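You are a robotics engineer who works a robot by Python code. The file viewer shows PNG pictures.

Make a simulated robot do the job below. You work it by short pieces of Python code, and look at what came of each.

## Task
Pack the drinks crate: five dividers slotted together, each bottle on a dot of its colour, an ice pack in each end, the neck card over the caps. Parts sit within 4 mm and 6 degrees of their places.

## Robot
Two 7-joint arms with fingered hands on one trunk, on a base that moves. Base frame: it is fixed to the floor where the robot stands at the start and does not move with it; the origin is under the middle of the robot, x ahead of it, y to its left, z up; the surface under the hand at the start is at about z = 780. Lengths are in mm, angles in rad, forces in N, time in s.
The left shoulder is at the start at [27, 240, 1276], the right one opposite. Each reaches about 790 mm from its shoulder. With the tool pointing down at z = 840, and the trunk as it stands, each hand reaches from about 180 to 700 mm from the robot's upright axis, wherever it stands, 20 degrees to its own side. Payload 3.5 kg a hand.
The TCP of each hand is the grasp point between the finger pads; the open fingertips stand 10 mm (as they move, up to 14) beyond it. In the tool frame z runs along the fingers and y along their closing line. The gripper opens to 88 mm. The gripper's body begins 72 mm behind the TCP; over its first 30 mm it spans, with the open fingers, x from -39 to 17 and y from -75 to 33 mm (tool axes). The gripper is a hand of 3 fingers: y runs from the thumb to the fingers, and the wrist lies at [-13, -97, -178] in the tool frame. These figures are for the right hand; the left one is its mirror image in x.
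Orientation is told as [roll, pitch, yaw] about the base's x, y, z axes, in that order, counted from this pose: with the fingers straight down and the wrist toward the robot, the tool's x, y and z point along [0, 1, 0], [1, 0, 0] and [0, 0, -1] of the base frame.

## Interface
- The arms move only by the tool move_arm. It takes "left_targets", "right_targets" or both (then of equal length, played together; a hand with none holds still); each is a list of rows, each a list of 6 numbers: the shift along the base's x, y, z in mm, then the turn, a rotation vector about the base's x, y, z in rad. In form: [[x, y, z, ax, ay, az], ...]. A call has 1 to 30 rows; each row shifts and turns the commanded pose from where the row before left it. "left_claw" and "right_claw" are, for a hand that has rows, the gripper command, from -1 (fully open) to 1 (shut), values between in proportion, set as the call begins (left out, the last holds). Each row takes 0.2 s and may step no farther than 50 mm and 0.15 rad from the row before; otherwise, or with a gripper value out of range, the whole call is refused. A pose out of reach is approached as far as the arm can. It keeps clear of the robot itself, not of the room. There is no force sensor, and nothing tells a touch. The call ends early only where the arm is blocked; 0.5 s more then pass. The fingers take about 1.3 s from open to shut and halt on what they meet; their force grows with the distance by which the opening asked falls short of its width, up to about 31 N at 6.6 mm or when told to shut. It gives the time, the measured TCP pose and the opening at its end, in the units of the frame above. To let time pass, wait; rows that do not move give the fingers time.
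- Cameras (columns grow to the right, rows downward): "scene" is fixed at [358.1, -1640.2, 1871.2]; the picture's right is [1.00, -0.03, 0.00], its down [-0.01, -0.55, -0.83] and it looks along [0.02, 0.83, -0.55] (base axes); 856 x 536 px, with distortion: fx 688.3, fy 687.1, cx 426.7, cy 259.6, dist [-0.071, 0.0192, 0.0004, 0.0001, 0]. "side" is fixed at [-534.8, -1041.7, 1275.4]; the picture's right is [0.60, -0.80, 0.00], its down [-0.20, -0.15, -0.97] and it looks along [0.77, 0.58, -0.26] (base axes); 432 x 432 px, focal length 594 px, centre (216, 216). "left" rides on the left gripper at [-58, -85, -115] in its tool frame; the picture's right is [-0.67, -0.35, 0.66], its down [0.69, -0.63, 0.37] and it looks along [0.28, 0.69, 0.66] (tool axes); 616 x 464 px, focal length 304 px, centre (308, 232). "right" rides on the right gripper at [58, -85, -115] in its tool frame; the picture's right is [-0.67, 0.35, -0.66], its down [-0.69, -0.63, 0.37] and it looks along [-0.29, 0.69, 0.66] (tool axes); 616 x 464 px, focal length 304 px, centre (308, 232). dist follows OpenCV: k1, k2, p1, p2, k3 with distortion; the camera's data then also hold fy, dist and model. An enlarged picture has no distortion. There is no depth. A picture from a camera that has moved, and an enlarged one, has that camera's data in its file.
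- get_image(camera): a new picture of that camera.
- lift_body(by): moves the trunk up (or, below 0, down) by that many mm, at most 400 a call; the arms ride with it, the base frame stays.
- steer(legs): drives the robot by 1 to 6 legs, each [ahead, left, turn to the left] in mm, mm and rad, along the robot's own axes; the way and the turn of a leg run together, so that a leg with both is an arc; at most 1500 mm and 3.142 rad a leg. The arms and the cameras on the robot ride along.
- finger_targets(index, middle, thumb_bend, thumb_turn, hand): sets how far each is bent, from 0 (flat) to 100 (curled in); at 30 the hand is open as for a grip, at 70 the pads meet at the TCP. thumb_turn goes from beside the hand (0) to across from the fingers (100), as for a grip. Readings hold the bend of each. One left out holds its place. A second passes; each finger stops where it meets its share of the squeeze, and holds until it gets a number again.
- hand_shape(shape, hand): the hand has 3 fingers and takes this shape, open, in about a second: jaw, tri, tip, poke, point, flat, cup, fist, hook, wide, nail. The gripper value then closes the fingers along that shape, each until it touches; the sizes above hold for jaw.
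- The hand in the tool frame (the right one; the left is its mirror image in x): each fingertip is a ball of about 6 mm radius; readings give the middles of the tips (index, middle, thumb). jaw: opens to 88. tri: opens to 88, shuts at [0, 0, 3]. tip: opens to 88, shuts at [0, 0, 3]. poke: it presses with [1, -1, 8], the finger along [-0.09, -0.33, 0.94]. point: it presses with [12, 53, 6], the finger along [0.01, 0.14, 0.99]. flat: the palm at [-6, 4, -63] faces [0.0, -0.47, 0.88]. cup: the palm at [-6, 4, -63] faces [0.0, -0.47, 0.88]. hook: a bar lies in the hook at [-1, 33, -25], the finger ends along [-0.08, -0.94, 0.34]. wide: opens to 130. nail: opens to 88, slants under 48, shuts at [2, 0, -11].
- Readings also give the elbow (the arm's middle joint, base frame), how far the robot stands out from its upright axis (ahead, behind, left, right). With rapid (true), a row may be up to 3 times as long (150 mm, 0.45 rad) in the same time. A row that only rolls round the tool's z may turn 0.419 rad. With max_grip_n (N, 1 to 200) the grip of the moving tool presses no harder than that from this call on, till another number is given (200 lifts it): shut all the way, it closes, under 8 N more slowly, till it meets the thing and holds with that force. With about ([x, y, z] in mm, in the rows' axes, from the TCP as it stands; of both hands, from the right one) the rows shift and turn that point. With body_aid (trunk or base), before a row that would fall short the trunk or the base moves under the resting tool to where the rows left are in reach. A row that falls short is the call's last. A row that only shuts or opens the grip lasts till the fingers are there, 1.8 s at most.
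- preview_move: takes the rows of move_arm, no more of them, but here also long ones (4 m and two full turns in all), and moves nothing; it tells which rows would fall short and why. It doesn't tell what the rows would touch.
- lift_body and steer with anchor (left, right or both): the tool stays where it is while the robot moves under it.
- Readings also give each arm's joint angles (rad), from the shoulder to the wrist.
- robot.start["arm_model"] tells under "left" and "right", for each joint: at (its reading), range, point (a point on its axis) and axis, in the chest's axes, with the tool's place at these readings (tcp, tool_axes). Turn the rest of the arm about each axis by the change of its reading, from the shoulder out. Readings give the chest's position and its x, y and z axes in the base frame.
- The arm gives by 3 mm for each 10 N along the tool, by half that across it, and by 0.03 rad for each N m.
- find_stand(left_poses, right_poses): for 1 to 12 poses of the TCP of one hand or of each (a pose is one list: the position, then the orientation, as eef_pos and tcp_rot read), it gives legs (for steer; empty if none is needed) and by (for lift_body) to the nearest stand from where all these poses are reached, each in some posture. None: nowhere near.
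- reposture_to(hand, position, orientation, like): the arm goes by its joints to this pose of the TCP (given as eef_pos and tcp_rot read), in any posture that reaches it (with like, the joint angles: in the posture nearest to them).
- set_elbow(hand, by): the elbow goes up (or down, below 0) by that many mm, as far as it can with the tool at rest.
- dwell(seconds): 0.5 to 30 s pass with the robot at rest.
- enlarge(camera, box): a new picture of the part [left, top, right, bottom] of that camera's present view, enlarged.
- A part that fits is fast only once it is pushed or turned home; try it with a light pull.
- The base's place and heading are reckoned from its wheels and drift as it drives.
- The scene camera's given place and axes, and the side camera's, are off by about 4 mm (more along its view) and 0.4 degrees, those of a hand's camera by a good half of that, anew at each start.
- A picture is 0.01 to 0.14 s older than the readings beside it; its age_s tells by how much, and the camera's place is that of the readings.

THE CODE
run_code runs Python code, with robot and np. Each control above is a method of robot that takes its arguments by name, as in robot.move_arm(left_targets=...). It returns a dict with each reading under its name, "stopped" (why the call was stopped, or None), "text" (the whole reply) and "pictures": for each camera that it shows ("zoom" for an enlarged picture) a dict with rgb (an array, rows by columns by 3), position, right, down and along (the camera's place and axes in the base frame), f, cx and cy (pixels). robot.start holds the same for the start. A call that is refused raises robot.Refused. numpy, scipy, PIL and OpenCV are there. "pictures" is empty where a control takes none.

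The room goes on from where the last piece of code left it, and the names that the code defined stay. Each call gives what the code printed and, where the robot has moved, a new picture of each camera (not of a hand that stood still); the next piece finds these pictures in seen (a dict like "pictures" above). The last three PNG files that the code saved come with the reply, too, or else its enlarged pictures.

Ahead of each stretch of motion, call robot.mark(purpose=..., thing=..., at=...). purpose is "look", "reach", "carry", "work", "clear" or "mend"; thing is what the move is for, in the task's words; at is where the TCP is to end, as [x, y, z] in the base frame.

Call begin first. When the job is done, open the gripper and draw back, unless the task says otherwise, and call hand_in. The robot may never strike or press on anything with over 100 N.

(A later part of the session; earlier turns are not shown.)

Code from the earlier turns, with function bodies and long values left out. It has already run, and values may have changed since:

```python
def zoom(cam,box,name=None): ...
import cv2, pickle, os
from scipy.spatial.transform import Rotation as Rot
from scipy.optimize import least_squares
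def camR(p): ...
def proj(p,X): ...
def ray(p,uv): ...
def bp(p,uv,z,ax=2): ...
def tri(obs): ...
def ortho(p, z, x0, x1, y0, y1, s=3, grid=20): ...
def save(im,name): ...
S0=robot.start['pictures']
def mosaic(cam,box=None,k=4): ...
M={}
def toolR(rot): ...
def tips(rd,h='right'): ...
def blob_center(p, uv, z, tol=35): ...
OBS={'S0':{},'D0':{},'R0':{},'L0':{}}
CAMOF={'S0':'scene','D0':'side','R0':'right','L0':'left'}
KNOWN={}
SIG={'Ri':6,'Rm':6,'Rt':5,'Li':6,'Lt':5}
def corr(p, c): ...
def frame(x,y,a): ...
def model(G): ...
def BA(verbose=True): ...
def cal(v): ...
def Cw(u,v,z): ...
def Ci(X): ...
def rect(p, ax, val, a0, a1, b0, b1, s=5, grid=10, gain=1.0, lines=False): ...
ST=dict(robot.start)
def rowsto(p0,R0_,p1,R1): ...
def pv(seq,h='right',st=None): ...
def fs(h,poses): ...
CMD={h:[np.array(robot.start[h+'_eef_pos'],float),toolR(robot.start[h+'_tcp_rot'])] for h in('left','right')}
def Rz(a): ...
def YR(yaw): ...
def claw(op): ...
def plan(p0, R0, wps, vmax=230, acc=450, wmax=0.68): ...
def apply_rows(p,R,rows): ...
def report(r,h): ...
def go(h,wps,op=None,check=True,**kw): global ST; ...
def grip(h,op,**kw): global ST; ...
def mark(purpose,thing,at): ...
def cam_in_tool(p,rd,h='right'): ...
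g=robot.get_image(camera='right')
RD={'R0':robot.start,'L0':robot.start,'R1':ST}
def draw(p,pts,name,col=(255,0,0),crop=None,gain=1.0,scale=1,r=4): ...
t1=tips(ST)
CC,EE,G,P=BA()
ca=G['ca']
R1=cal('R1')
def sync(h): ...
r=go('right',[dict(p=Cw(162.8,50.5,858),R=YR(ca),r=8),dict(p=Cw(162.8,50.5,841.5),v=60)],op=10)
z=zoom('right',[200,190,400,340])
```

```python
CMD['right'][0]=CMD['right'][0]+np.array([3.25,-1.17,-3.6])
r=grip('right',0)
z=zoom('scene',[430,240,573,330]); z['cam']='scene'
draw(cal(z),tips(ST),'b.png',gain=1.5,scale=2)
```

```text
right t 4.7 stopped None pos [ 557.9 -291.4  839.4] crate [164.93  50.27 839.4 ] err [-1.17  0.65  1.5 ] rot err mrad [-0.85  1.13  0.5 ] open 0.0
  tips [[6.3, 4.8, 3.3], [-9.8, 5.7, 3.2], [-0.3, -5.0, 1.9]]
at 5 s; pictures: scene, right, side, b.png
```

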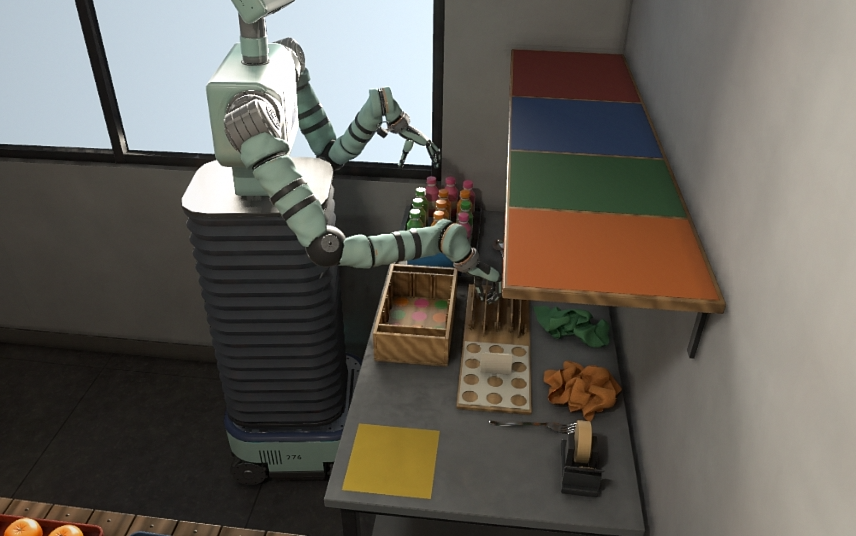

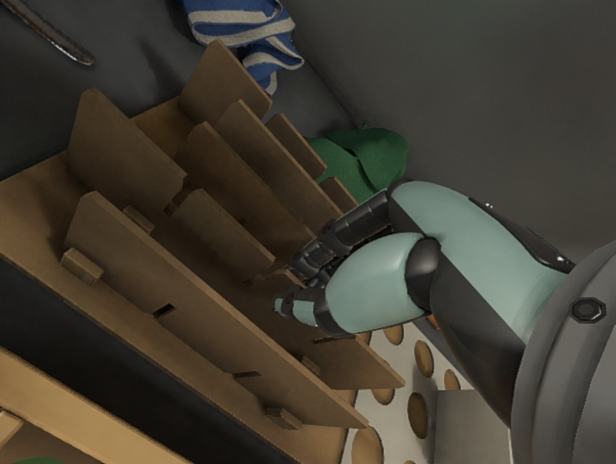

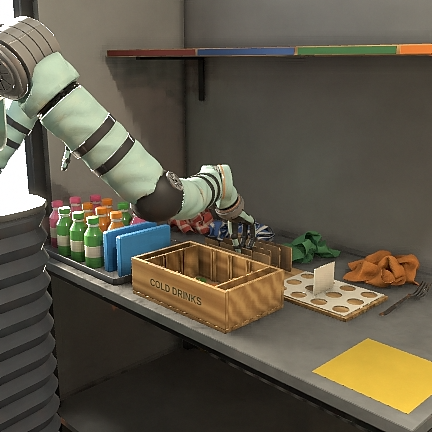

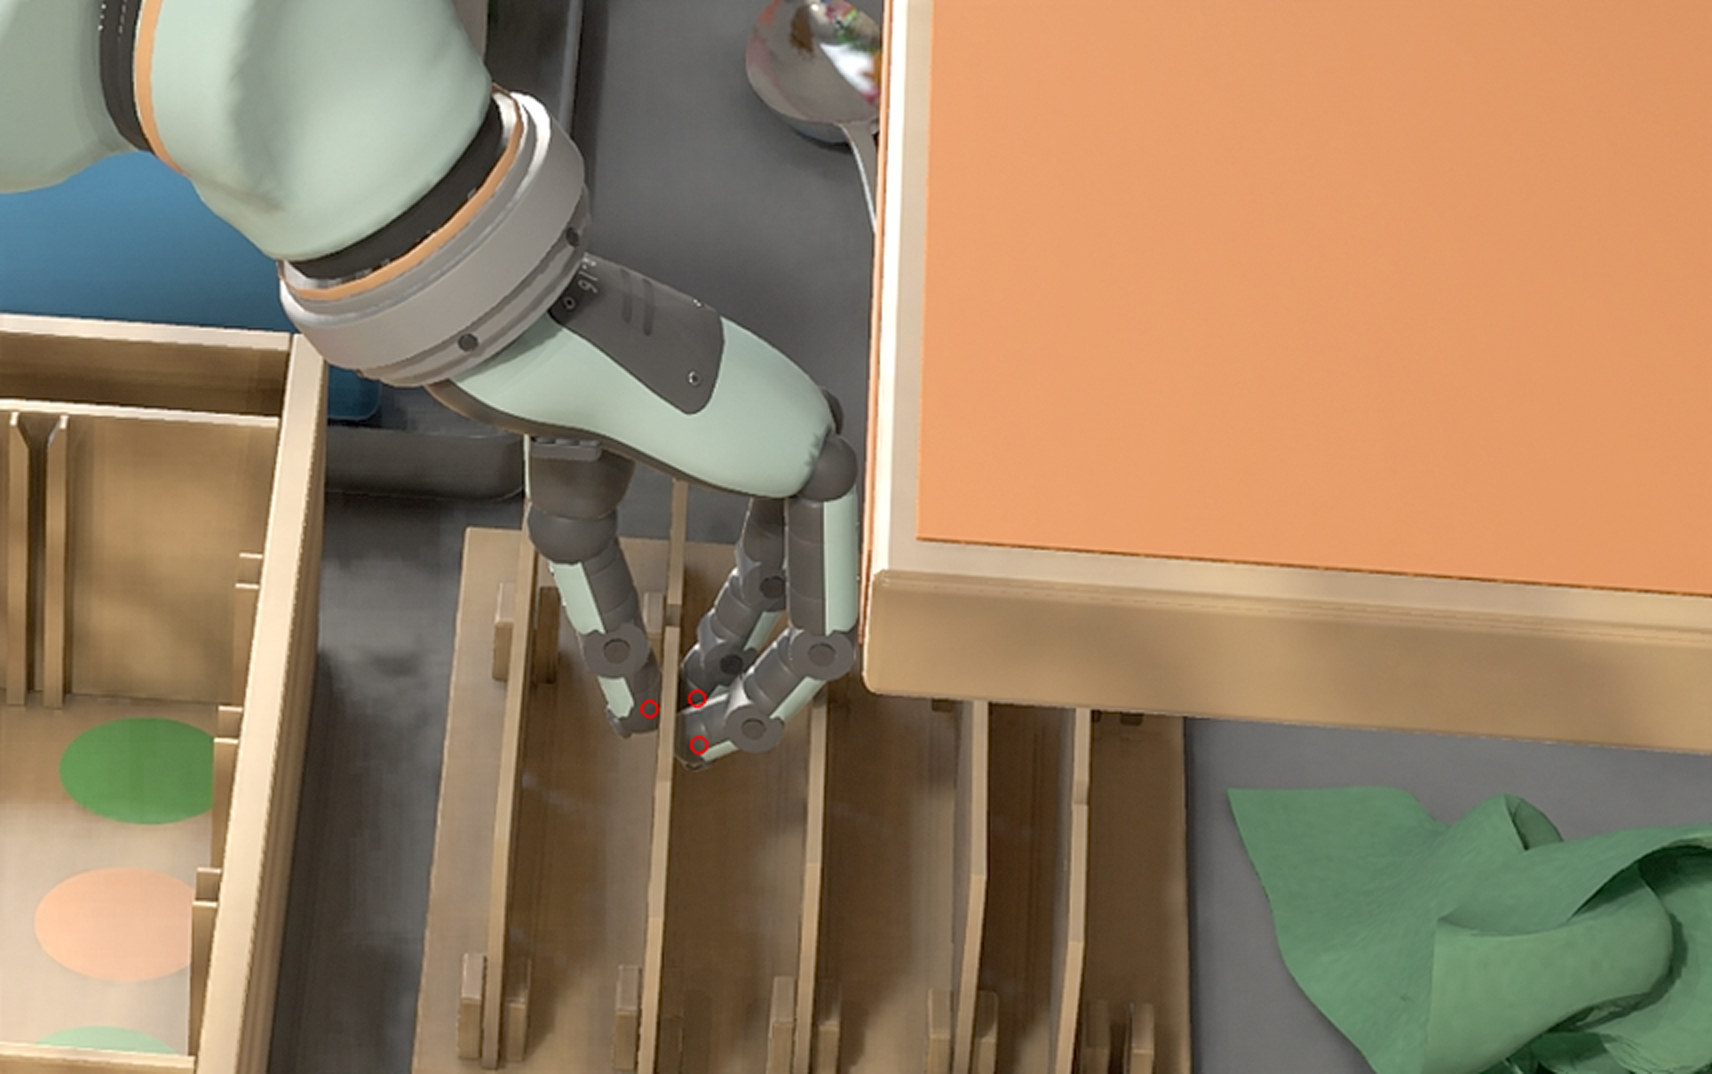

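```python
mark('carry','long divider',Cw(26.5,-17,840))
p0=CMD['right'][0]
r=go('right',[dict(p=p0+[0,0,25],v=70,r=5),dict(p=p0+[0,0,105],r=35),dict(p=Cw(26.5,-17,940),R=YR(ca),r=25),dict(p=Cw(26.5,-17,921),v=60)])
print(r['right_fingertips'])
M['R2']=mosaic('right',[0,60,460,464],4); CAMOF['R2']='right'; RD['R2']=ST
M['S2']=mosaic('scene',[360,220,503,375],6); CAMOF['S2']='scene'
M['D2']=mosaic('side',[120,190,300,320],5); CAMOF['D2']='side'
save(M['R2']['rgb'],'a.png'); save(M['S2']['rgb'],'b.png'); save(M['D2']['rgb'],'c.png')
```

```text
right t 7.0 stopped None pos [ 409.2 -338.   923.1] crate [ 24.02 -16.27 923.1 ] err [-2.35  1.06  2.1 ] rot err mrad [1.13 0.85 0.49] open 0.0
[[3.4, 5.5, 2.8], [-10.1, 4.9, 3.4], [-0.4, -3.7, 2.2]]
at 7 s; pictures: scene, right, side, a.png, b.png, c.png
```

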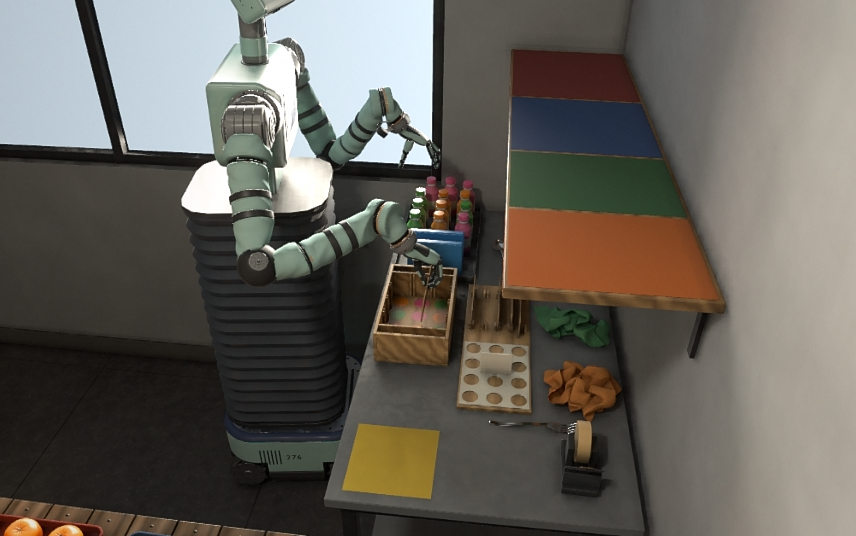

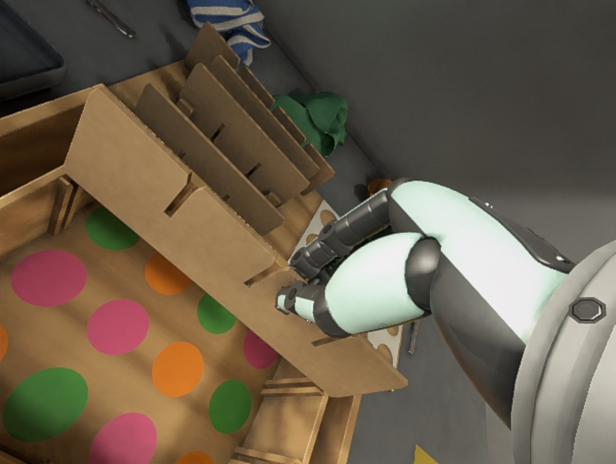

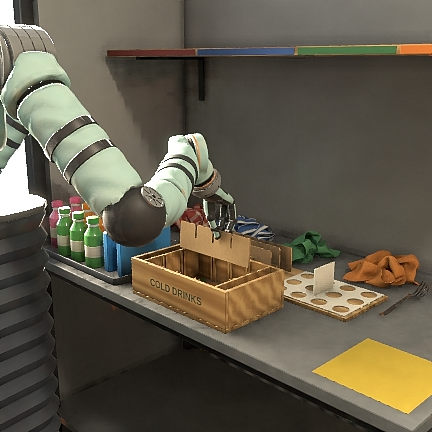

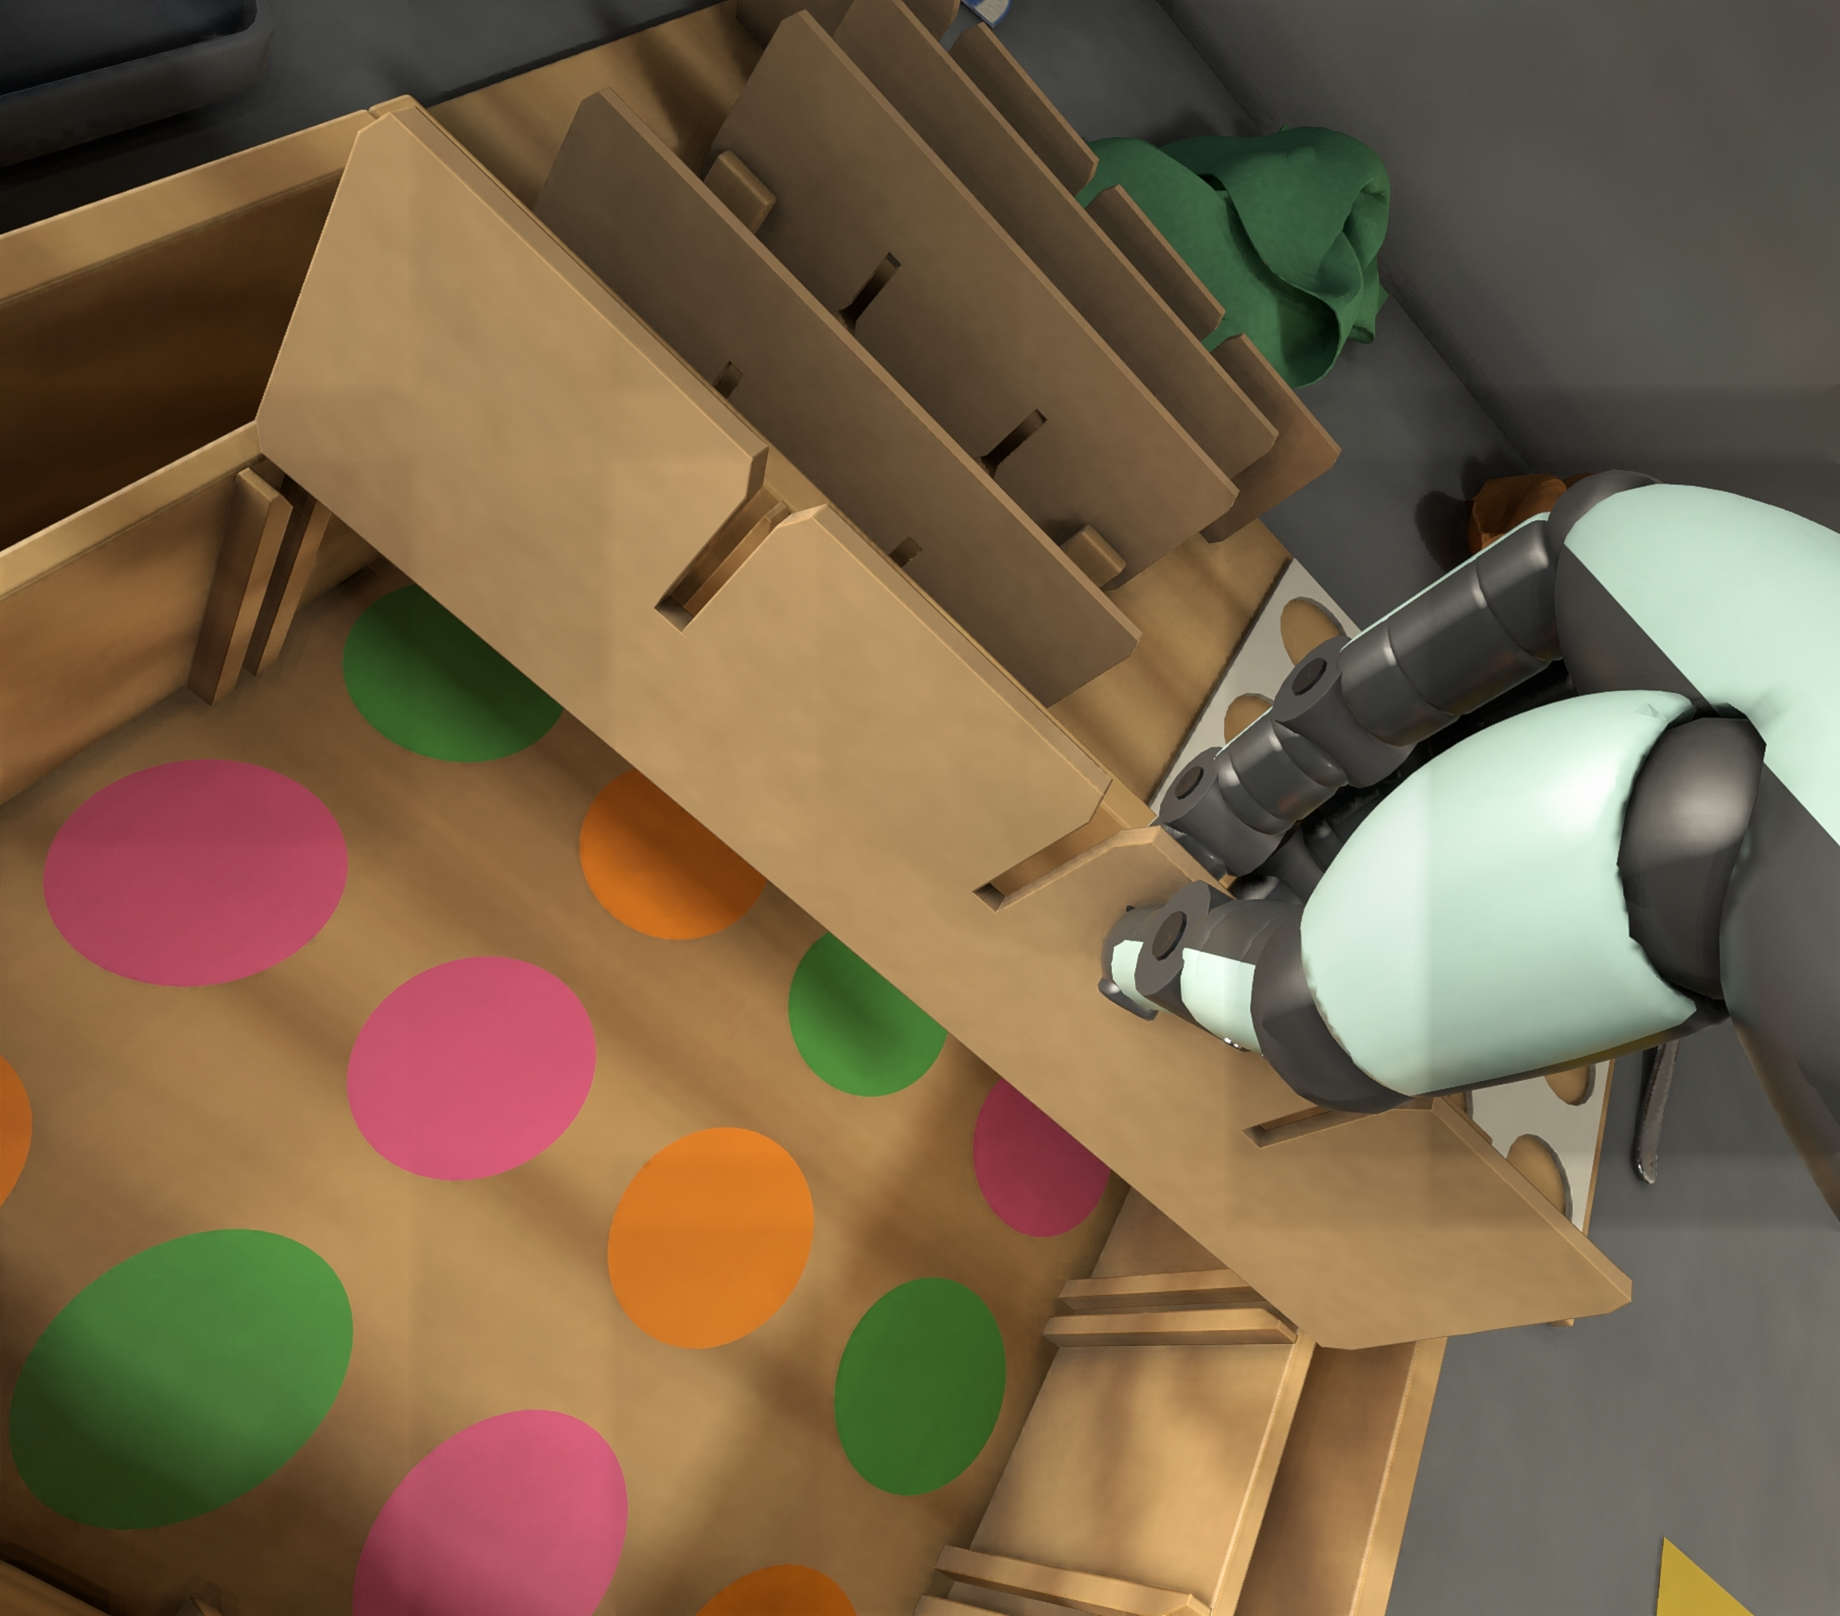

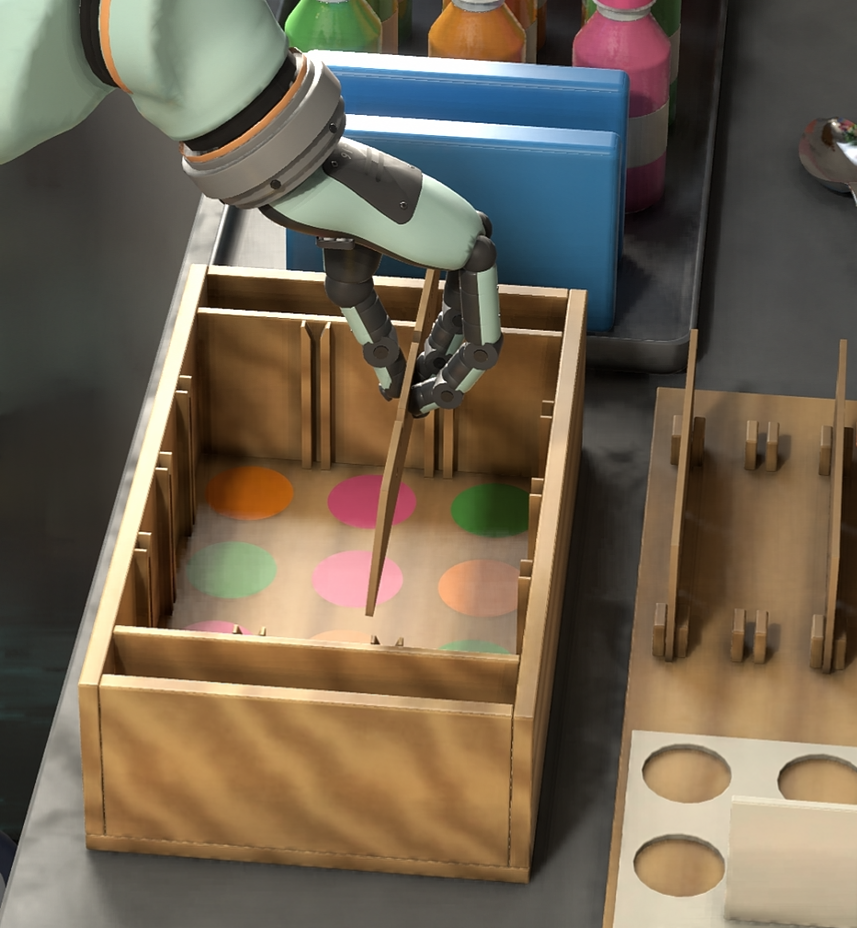

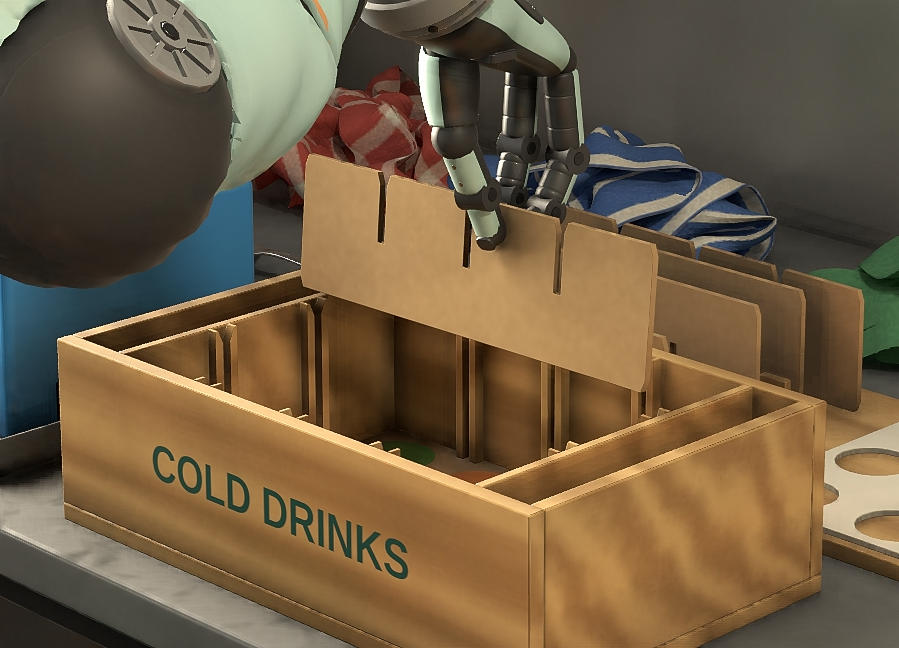

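```python
def auto_dots(p,names=None,minpts=40):
    out={}
    im=cv2.GaussianBlur(p['rgb'],(0,0),1.0).astype(np.float32); ch=im/(im.sum(-1,keepdims=True)+1e-3)
    for n in (names or ['d%d%d'%(i,j) for i in range(4) for j in range(3)]):
        c0=P[n]; pts=[]
        for a in np.linspace(0,2*np.pi,90,endpoint=False):
            rr=np.arange(15,23,0.1); X=c0+np.stack([rr*np.cos(a),rr*np.sin(a),0*rr],-1); q=proj(p,X).astype(np.float32)
            if q[:,0].min()<2 or q[:,1].min()<2 or q[:,0].max()>im.shape[1]-3 or q[:,1].max()>im.shape[0]-3: continue
            v=cv2.remap(ch,q[None,:,0],q[None,:,1],cv2.INTER_LINEAR)[0]
            g=np.linalg.norm(v[4:]-v[:-4],axis=1); i=g.argmax()
            if g[i]>0.04: pts.append(X[i+2,:2])
        if len(pts)<minpts: continue
        pts=np.array(pts)
        s=least_squares(lambda w:np.linalg.norm(pts-w[:2],axis=1)-w[2],[c0[0],c0[1],19],loss='cauchy',f_scale=0.15)
        if (np.abs(s.fun)<0.2).sum()<minpts or abs(s.x[2]-18.9)>0.5: continue
        out[n]=tuple(proj(p,[s.x[0],s.x[1],c0[2]]))
    return out
OBS['R2']=auto_dots(cal('R2')); OBS['R2']['cBL']=(411,95); print(OBS['R2'].keys())
CC,EE,G,P=BA(); print(EE); ca=G['ca']
def outline(kind):
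    L=104 if kind=='long' else 77.5; sl=[53,0,-53] if kind=='long' else [26.5,-26.5]
    top=[(L,55),(L-2,60)]
    bot=[(-L,5),(-L+2,0)]
    if kind=='long':
        for s in sl: top+=[(s+4.1,60),(s+2.1,55),(s+2.1,30),(s-2.1,30),(s-2.1,55),(s-4.1,60)]
    else:
        for s in sl[::-1]: bot+=[(s-4.1,0),(s-2.1,5),(s-2.1,30),(s+2.1,30),(s+2.1,5),(s+4.1,0)]
    return np.array(top+[(-L+2,60),(-L,55)]+bot+[(L-2,0),(L,5)],float)
# plate axes: x = thickness (away from the thumb), y = length, z = up; origin at the middle of the bottom edge
def plate_pts(T,ab,t): 
    ab=np.atleast_2d(np.array(ab,float)); return T[0]+np.stack([np.full(len(ab),t),ab[:,0],ab[:,1]],1)@T[1].T
def bump(T,x): return [T[0]+x[:3],Rot.from_rotvec(x[3:]).as_matrix()@T[1]]
pk=[((102,60),(386,116)),((104,55),(359,132)),((104,5),(255,423)),((102,0),(261,452)),((55.1,30),(655,608)),((50.9,30),(683,631)),((57.1,60),(752,456)),((48.9,60),(808,515)),((2.1,30),(973,892)),((-2.1,30),(996,911)),((-50.9,30),(1241,1131)),((-55.1,30),(1260,1147)),((-102,0),(1321,1346)),((-104,5),(1353,1349)),((-104,55),(1612,1312)),((-102,60),(1631,1299))]
T0=[Cw(24,0,872),Rz(ca)]; R2=cal('R2')
s=least_squares(lambda x:(proj(R2,plate_pts(bump(T0,x),[a for a,b in pk],-1.5))-np.array([b for a,b in pk])).ravel(),np.zeros(6))
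T=bump(T0,s.x); print(s.fun.round(1))
def show_T(T,yaw=0):
    print('bottom middle (crate axes)',Ci(T[0]),'turn about u,v,z (deg)',np.degrees(Rot.from_matrix(Rz(-ca)@T[1]@Rz(-yaw)).as_rotvec()))
show_T(T)
def draw_plate(p,T,kind,name=None,gain=1.2,scale=1):
    im=(255*((p['rgb']/255.)**(1/gain))).astype(np.uint8).copy()
    if scale!=1: im=cv2.resize(im,None,fx=scale,fy=scale,interpolation=cv2.INTER_CUBIC)
    for t,col in((-1.5,(255,0,0)),(1.5,(0,0,255))):
        q=(proj(p,plate_pts(T,outline(kind),t))+0.5)*scale-0.5
        cv2.polylines(im,[np.round(q*16).astype(np.int32)],True,col,1,cv2.LINE_AA,4)
    if name: save(im,name)
    return im
draw_plate(cal('S2'),T,'long','b.png',scale=2); draw_plate(cal('D2'),T,'long','c.png',scale=2)
```

```text
dict_keys(['d01', 'd02', 'd10', 'd11', 'd12', 'd20', 'd21', 'd22', 'd31', 'd32', 'cBL'])
S0 rms 0.95 {}
D0 rms 0.82 {}
R0 rms 1.18 {'Rm': (-6, -2)}
L0 rms 0.84 {}
R1 rms 0.95 {}
S1 rms 1.9 {}
D1 rms 0.63 {}
R2 rms 0.24 {}
scene [ 3.08  0.35 -4.12] [-0.64  0.39 -0.26] sd [2.78 2.39 3.12] [0.08 0.09 0.09]
side [ 2.56  0.83 -0.69] [ 0.09 -0.06 -0.01] sd [2.39 2.08 2.45] [0.09 0.1  0.07]
right [-0.29 -1.76 -1.01] [ 0.17  0.19 -0.26] sd [0.51 0.51 0.7 ] [0.1  0.09 0.09]
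left [-0.24  3.86  2.17] [-0.16 -0.08  0.28] sd [1.   1.01 1.22] [0.17 0.18 0.12]
{'cx': (np.float64(387.472), np.float64(0.519)), 'cy': (np.float64(-318.954), np.float64(0.485)), 'ca': (np.float64(-0.137), np.float64(0.002)), 'p': (np.float64(53.003), np.float64(0.109)), 'zf': (np.float64(789.145), np.float64(0.695)), 'zt': (np.float64(863.497), np.float64(0.637)), 'zb': (np.float64(781.942), np.float64(0.781)), 'hw': (np.float64(85.682), np.float64(0.266)), 'hl': (np.float64(140.849), np.float64(0.326)), 'kx': (np.float64(559.098), np.float64(0.642)), 'ky': (np.float64(-506.105), np.float64(0.628)), 'ka': (np.float64(-0.139), np.float64(0.002)), 'kz': (np.float64(791.633), np.float64(0.684)), 'kw': (np.float64(75.681), np.float64(0.349)), 'kl': (np.float64(102.585), np.float64(0.391)), 'zcap': (np.float64(908.525), np.float64(0.768)), 'zv': (np.float64(848.149), np.float64(0.807))}
{'R0': array([-0.01,  0.15,  0.04, -0.  , -0.  , -0.  ]), 'L0': array([-0.  ,  0.05,  0.02, -0.  , -0.  ,  0.  ]), 'R1': array([ 0.2 ,  0.26,  0.14, -0.  ,  0.  , -0.  ]), 'R2': array([-0.2 , -0.56, -0.19,  0.  , -0.  ,  0.  ])}
[ 2.1 -2.6 -1.9  1.2  0.3 -2.5  0.4  2.9 -1.1 -1.3 -1.6  0.2 -1.3  3.3  1.9  0.7  0.2 -1.6  0.1 -0.2  0.6 -2.1  1.  -0.8  2.   1.  -0.7  1.3 -2.6
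 -0.1  0.7  0.4]
bottom middle (crate axes) [ 20.85   0.43 872.67] turn about u,v,z (deg) [-0.93  5.37 -0.84]
at 7 s; pictures: b.png, c.png
```

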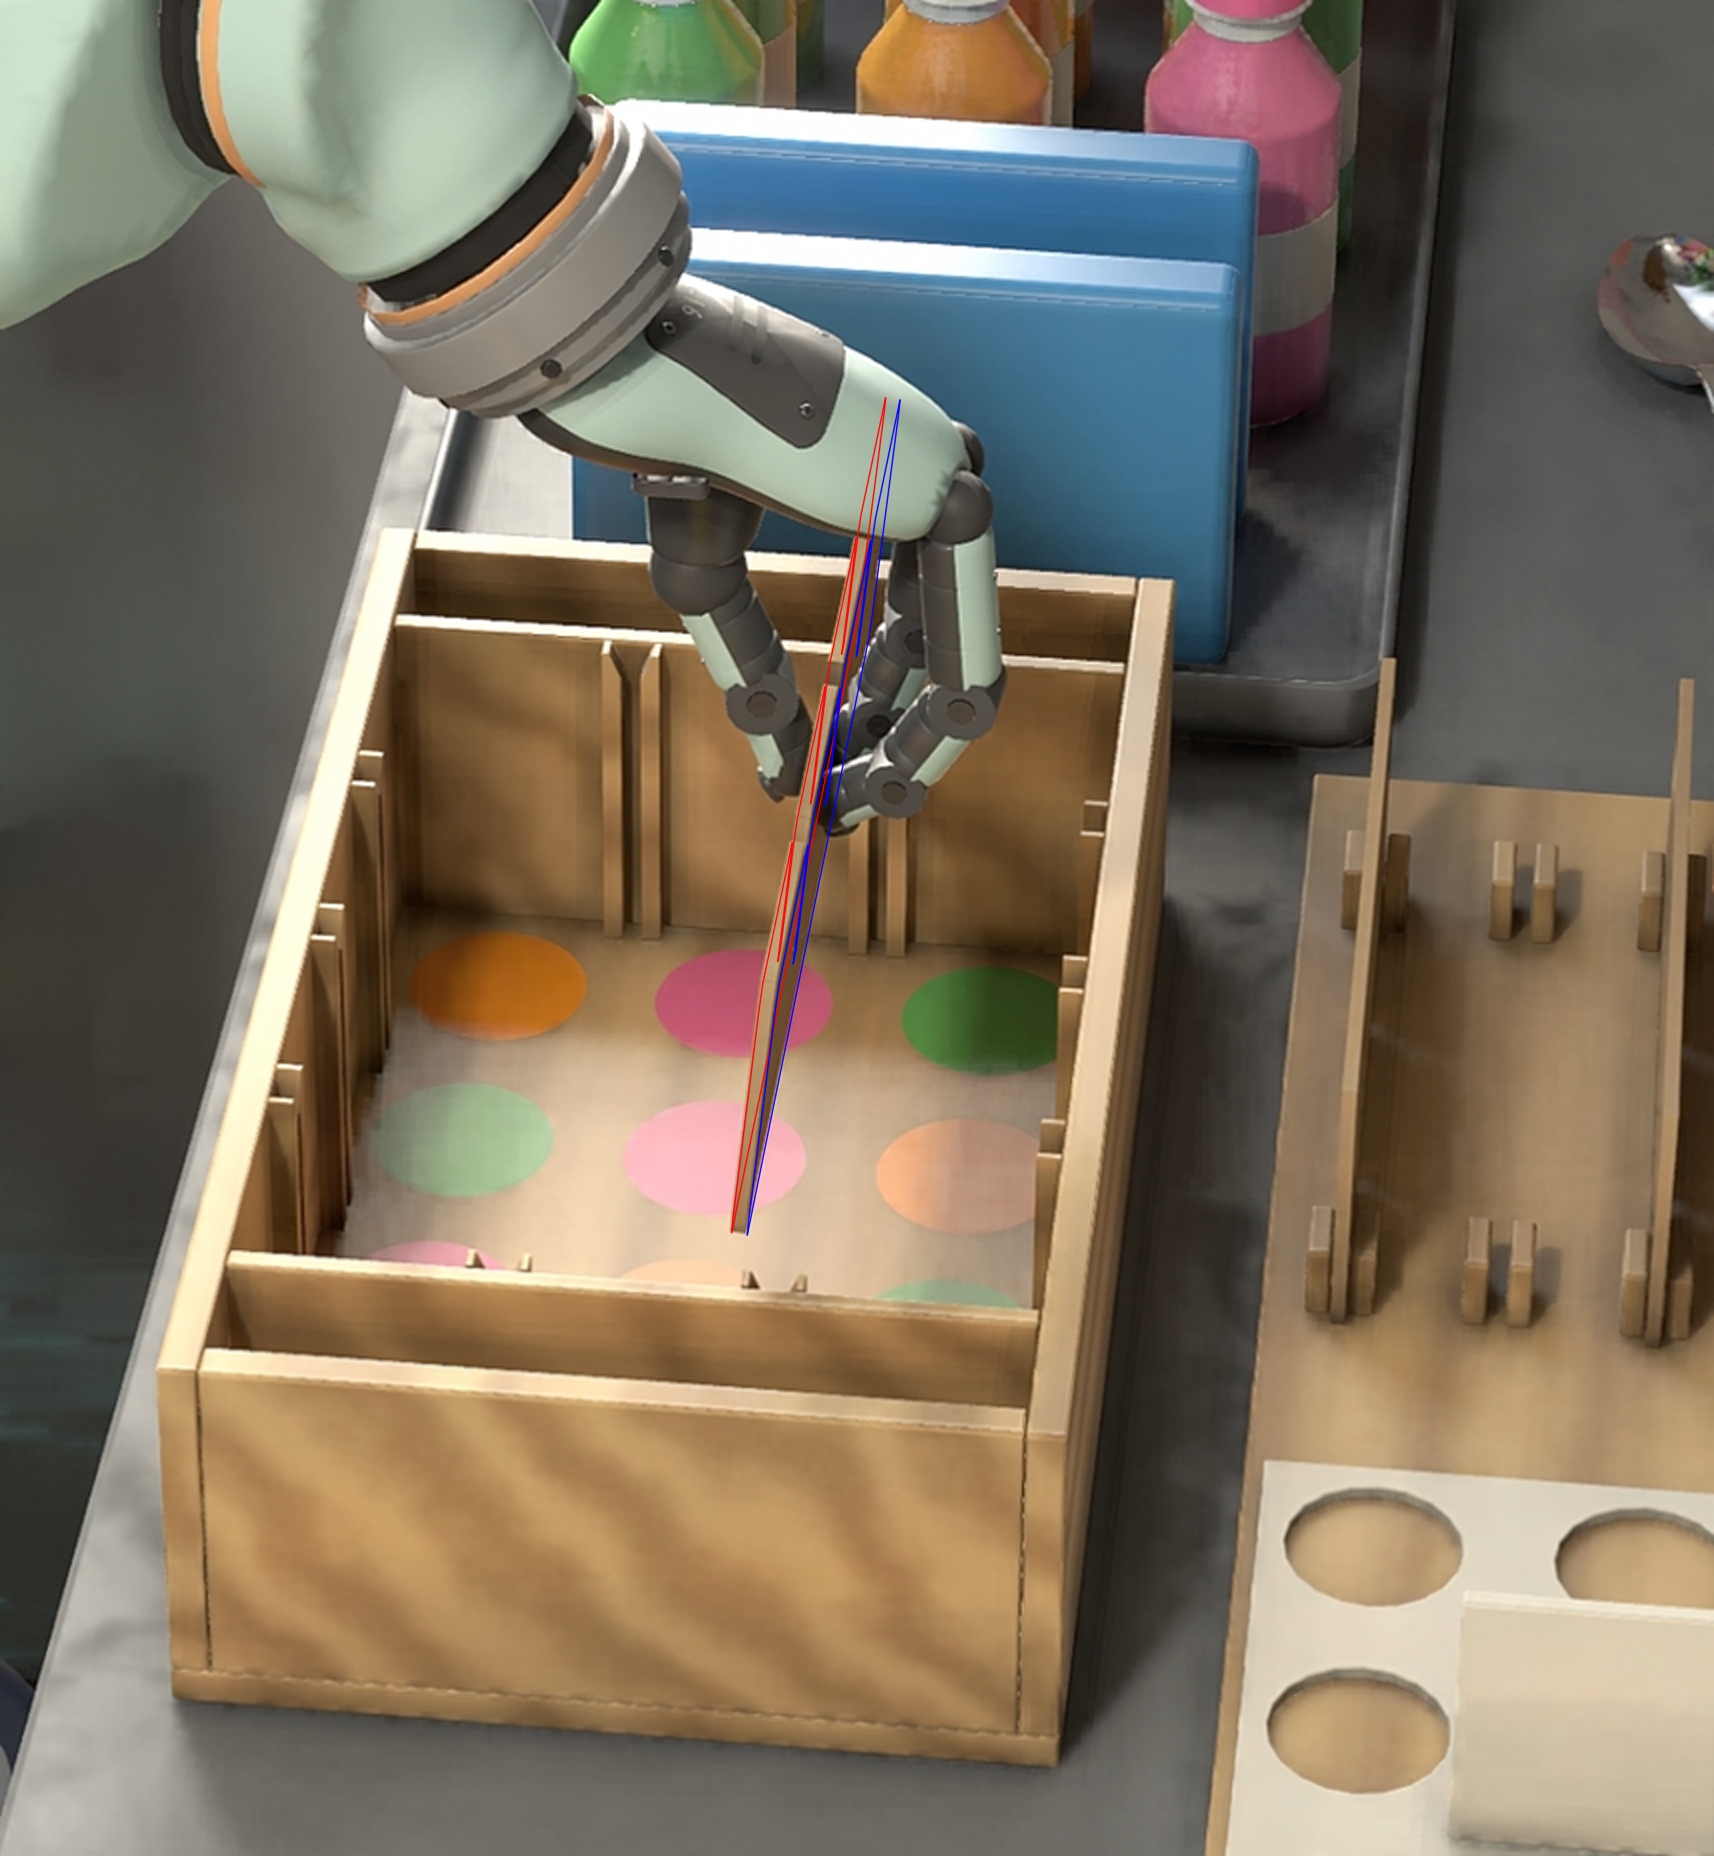

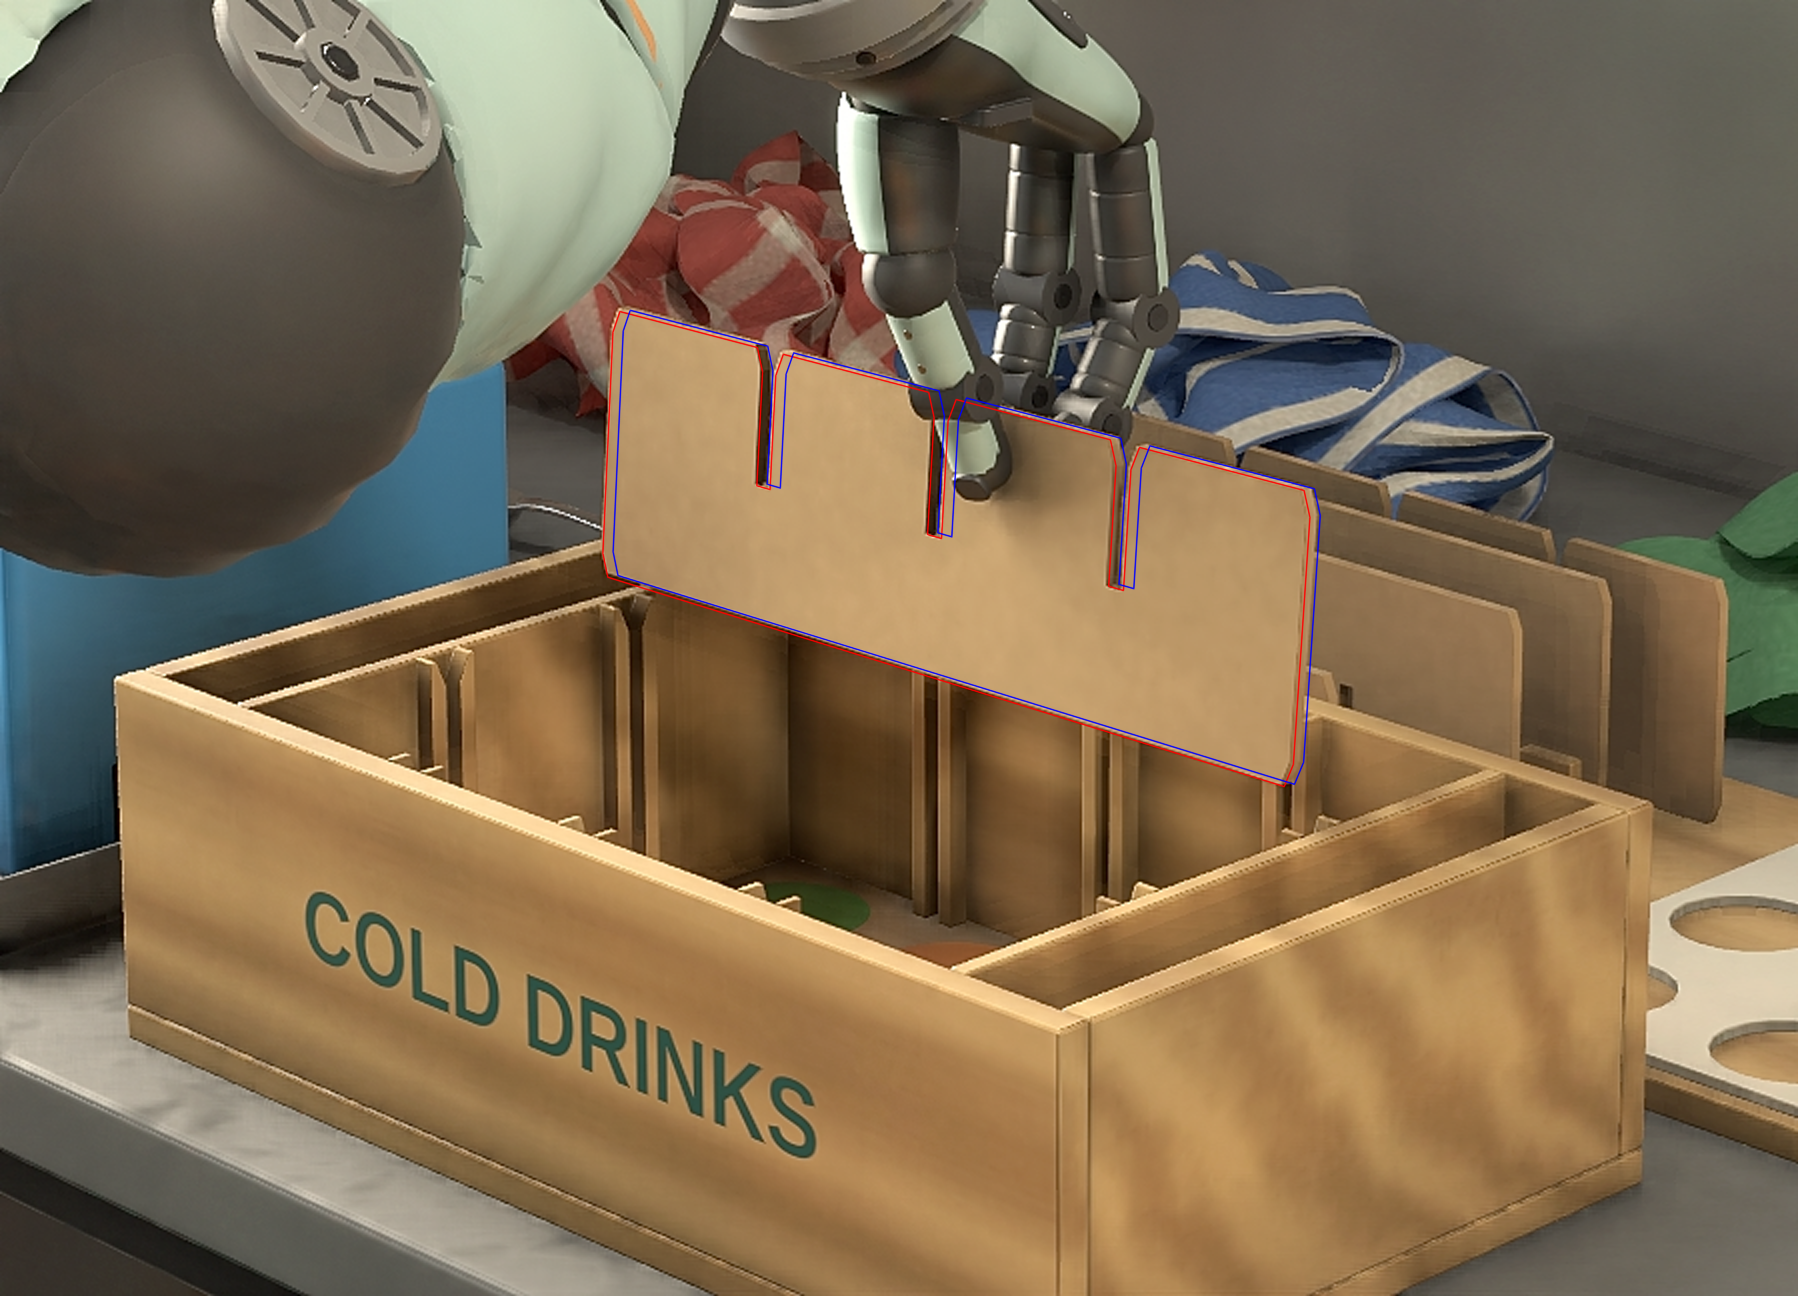

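```python
def meas(h='right',rd=None):
    rd=rd or ST; return [np.array(rd[h+'_eef_pos'],float),toolR(rd[h+'_tcp_rot'])]
def rel(H,T): return [H[1].T@(T[0]-H[0]),H[1].T@T[1]]
def comp(H,E): return [H[0]+H[1]@E[0],H[1]@E[1]]
def hand_for(E,T):
    R=T[1]@E[1].T; return [T[0]-R@E[0],R]
def bias(h): return meas(h)[0]-CMD[h][0]
E=rel(meas(),T); print(E); E_long1=E
def wp(E,T,b,**k):
    H=hand_for(E,T); return dict(p=H[0]-b,R=H[1],**k)
b=bias('right')*0.7
mark('carry','long divider',hand_for(E,[Cw(26.5,0,789.3),Rz(ca)])[0])
r=go('right',[wp(E,[Cw(26.5,0,866),Rz(ca)],b,v=40)],acc=150)
Tn=comp(meas(),E); show_T(Tn)
z=zoom('scene',[370,250,513,340]); z['cam']='scene'; draw_plate(cal(z),Tn,'long','b.png',scale=2)
z=zoom('right',[30,60,330,290]); z['cam']='right'; draw_plate(cal(z),Tn,'long','a.png',scale=2)
```

```text
[array([16.29, -3.22, 50.45]), array([[-0.02,  1.  ,  0.02],
       [ 1.  ,  0.01,  0.09],
       [ 0.09,  0.02, -1.  ]])]
right t 8.4 stopped None pos [ 410.8 -339.4  916.6] crate [ 25.89 -17.08 916.6 ] err [-1.04  0.72  1.81] rot err mrad [-2.35  2.17 -3.22] open 0.0
bottom middle (crate axes) [ 27.07  -0.08 866.3 ] turn about u,v,z (deg) [-0.15  0.1  -0.18]
at 8 s; pictures: scene, right, side, b.png, a.png
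```

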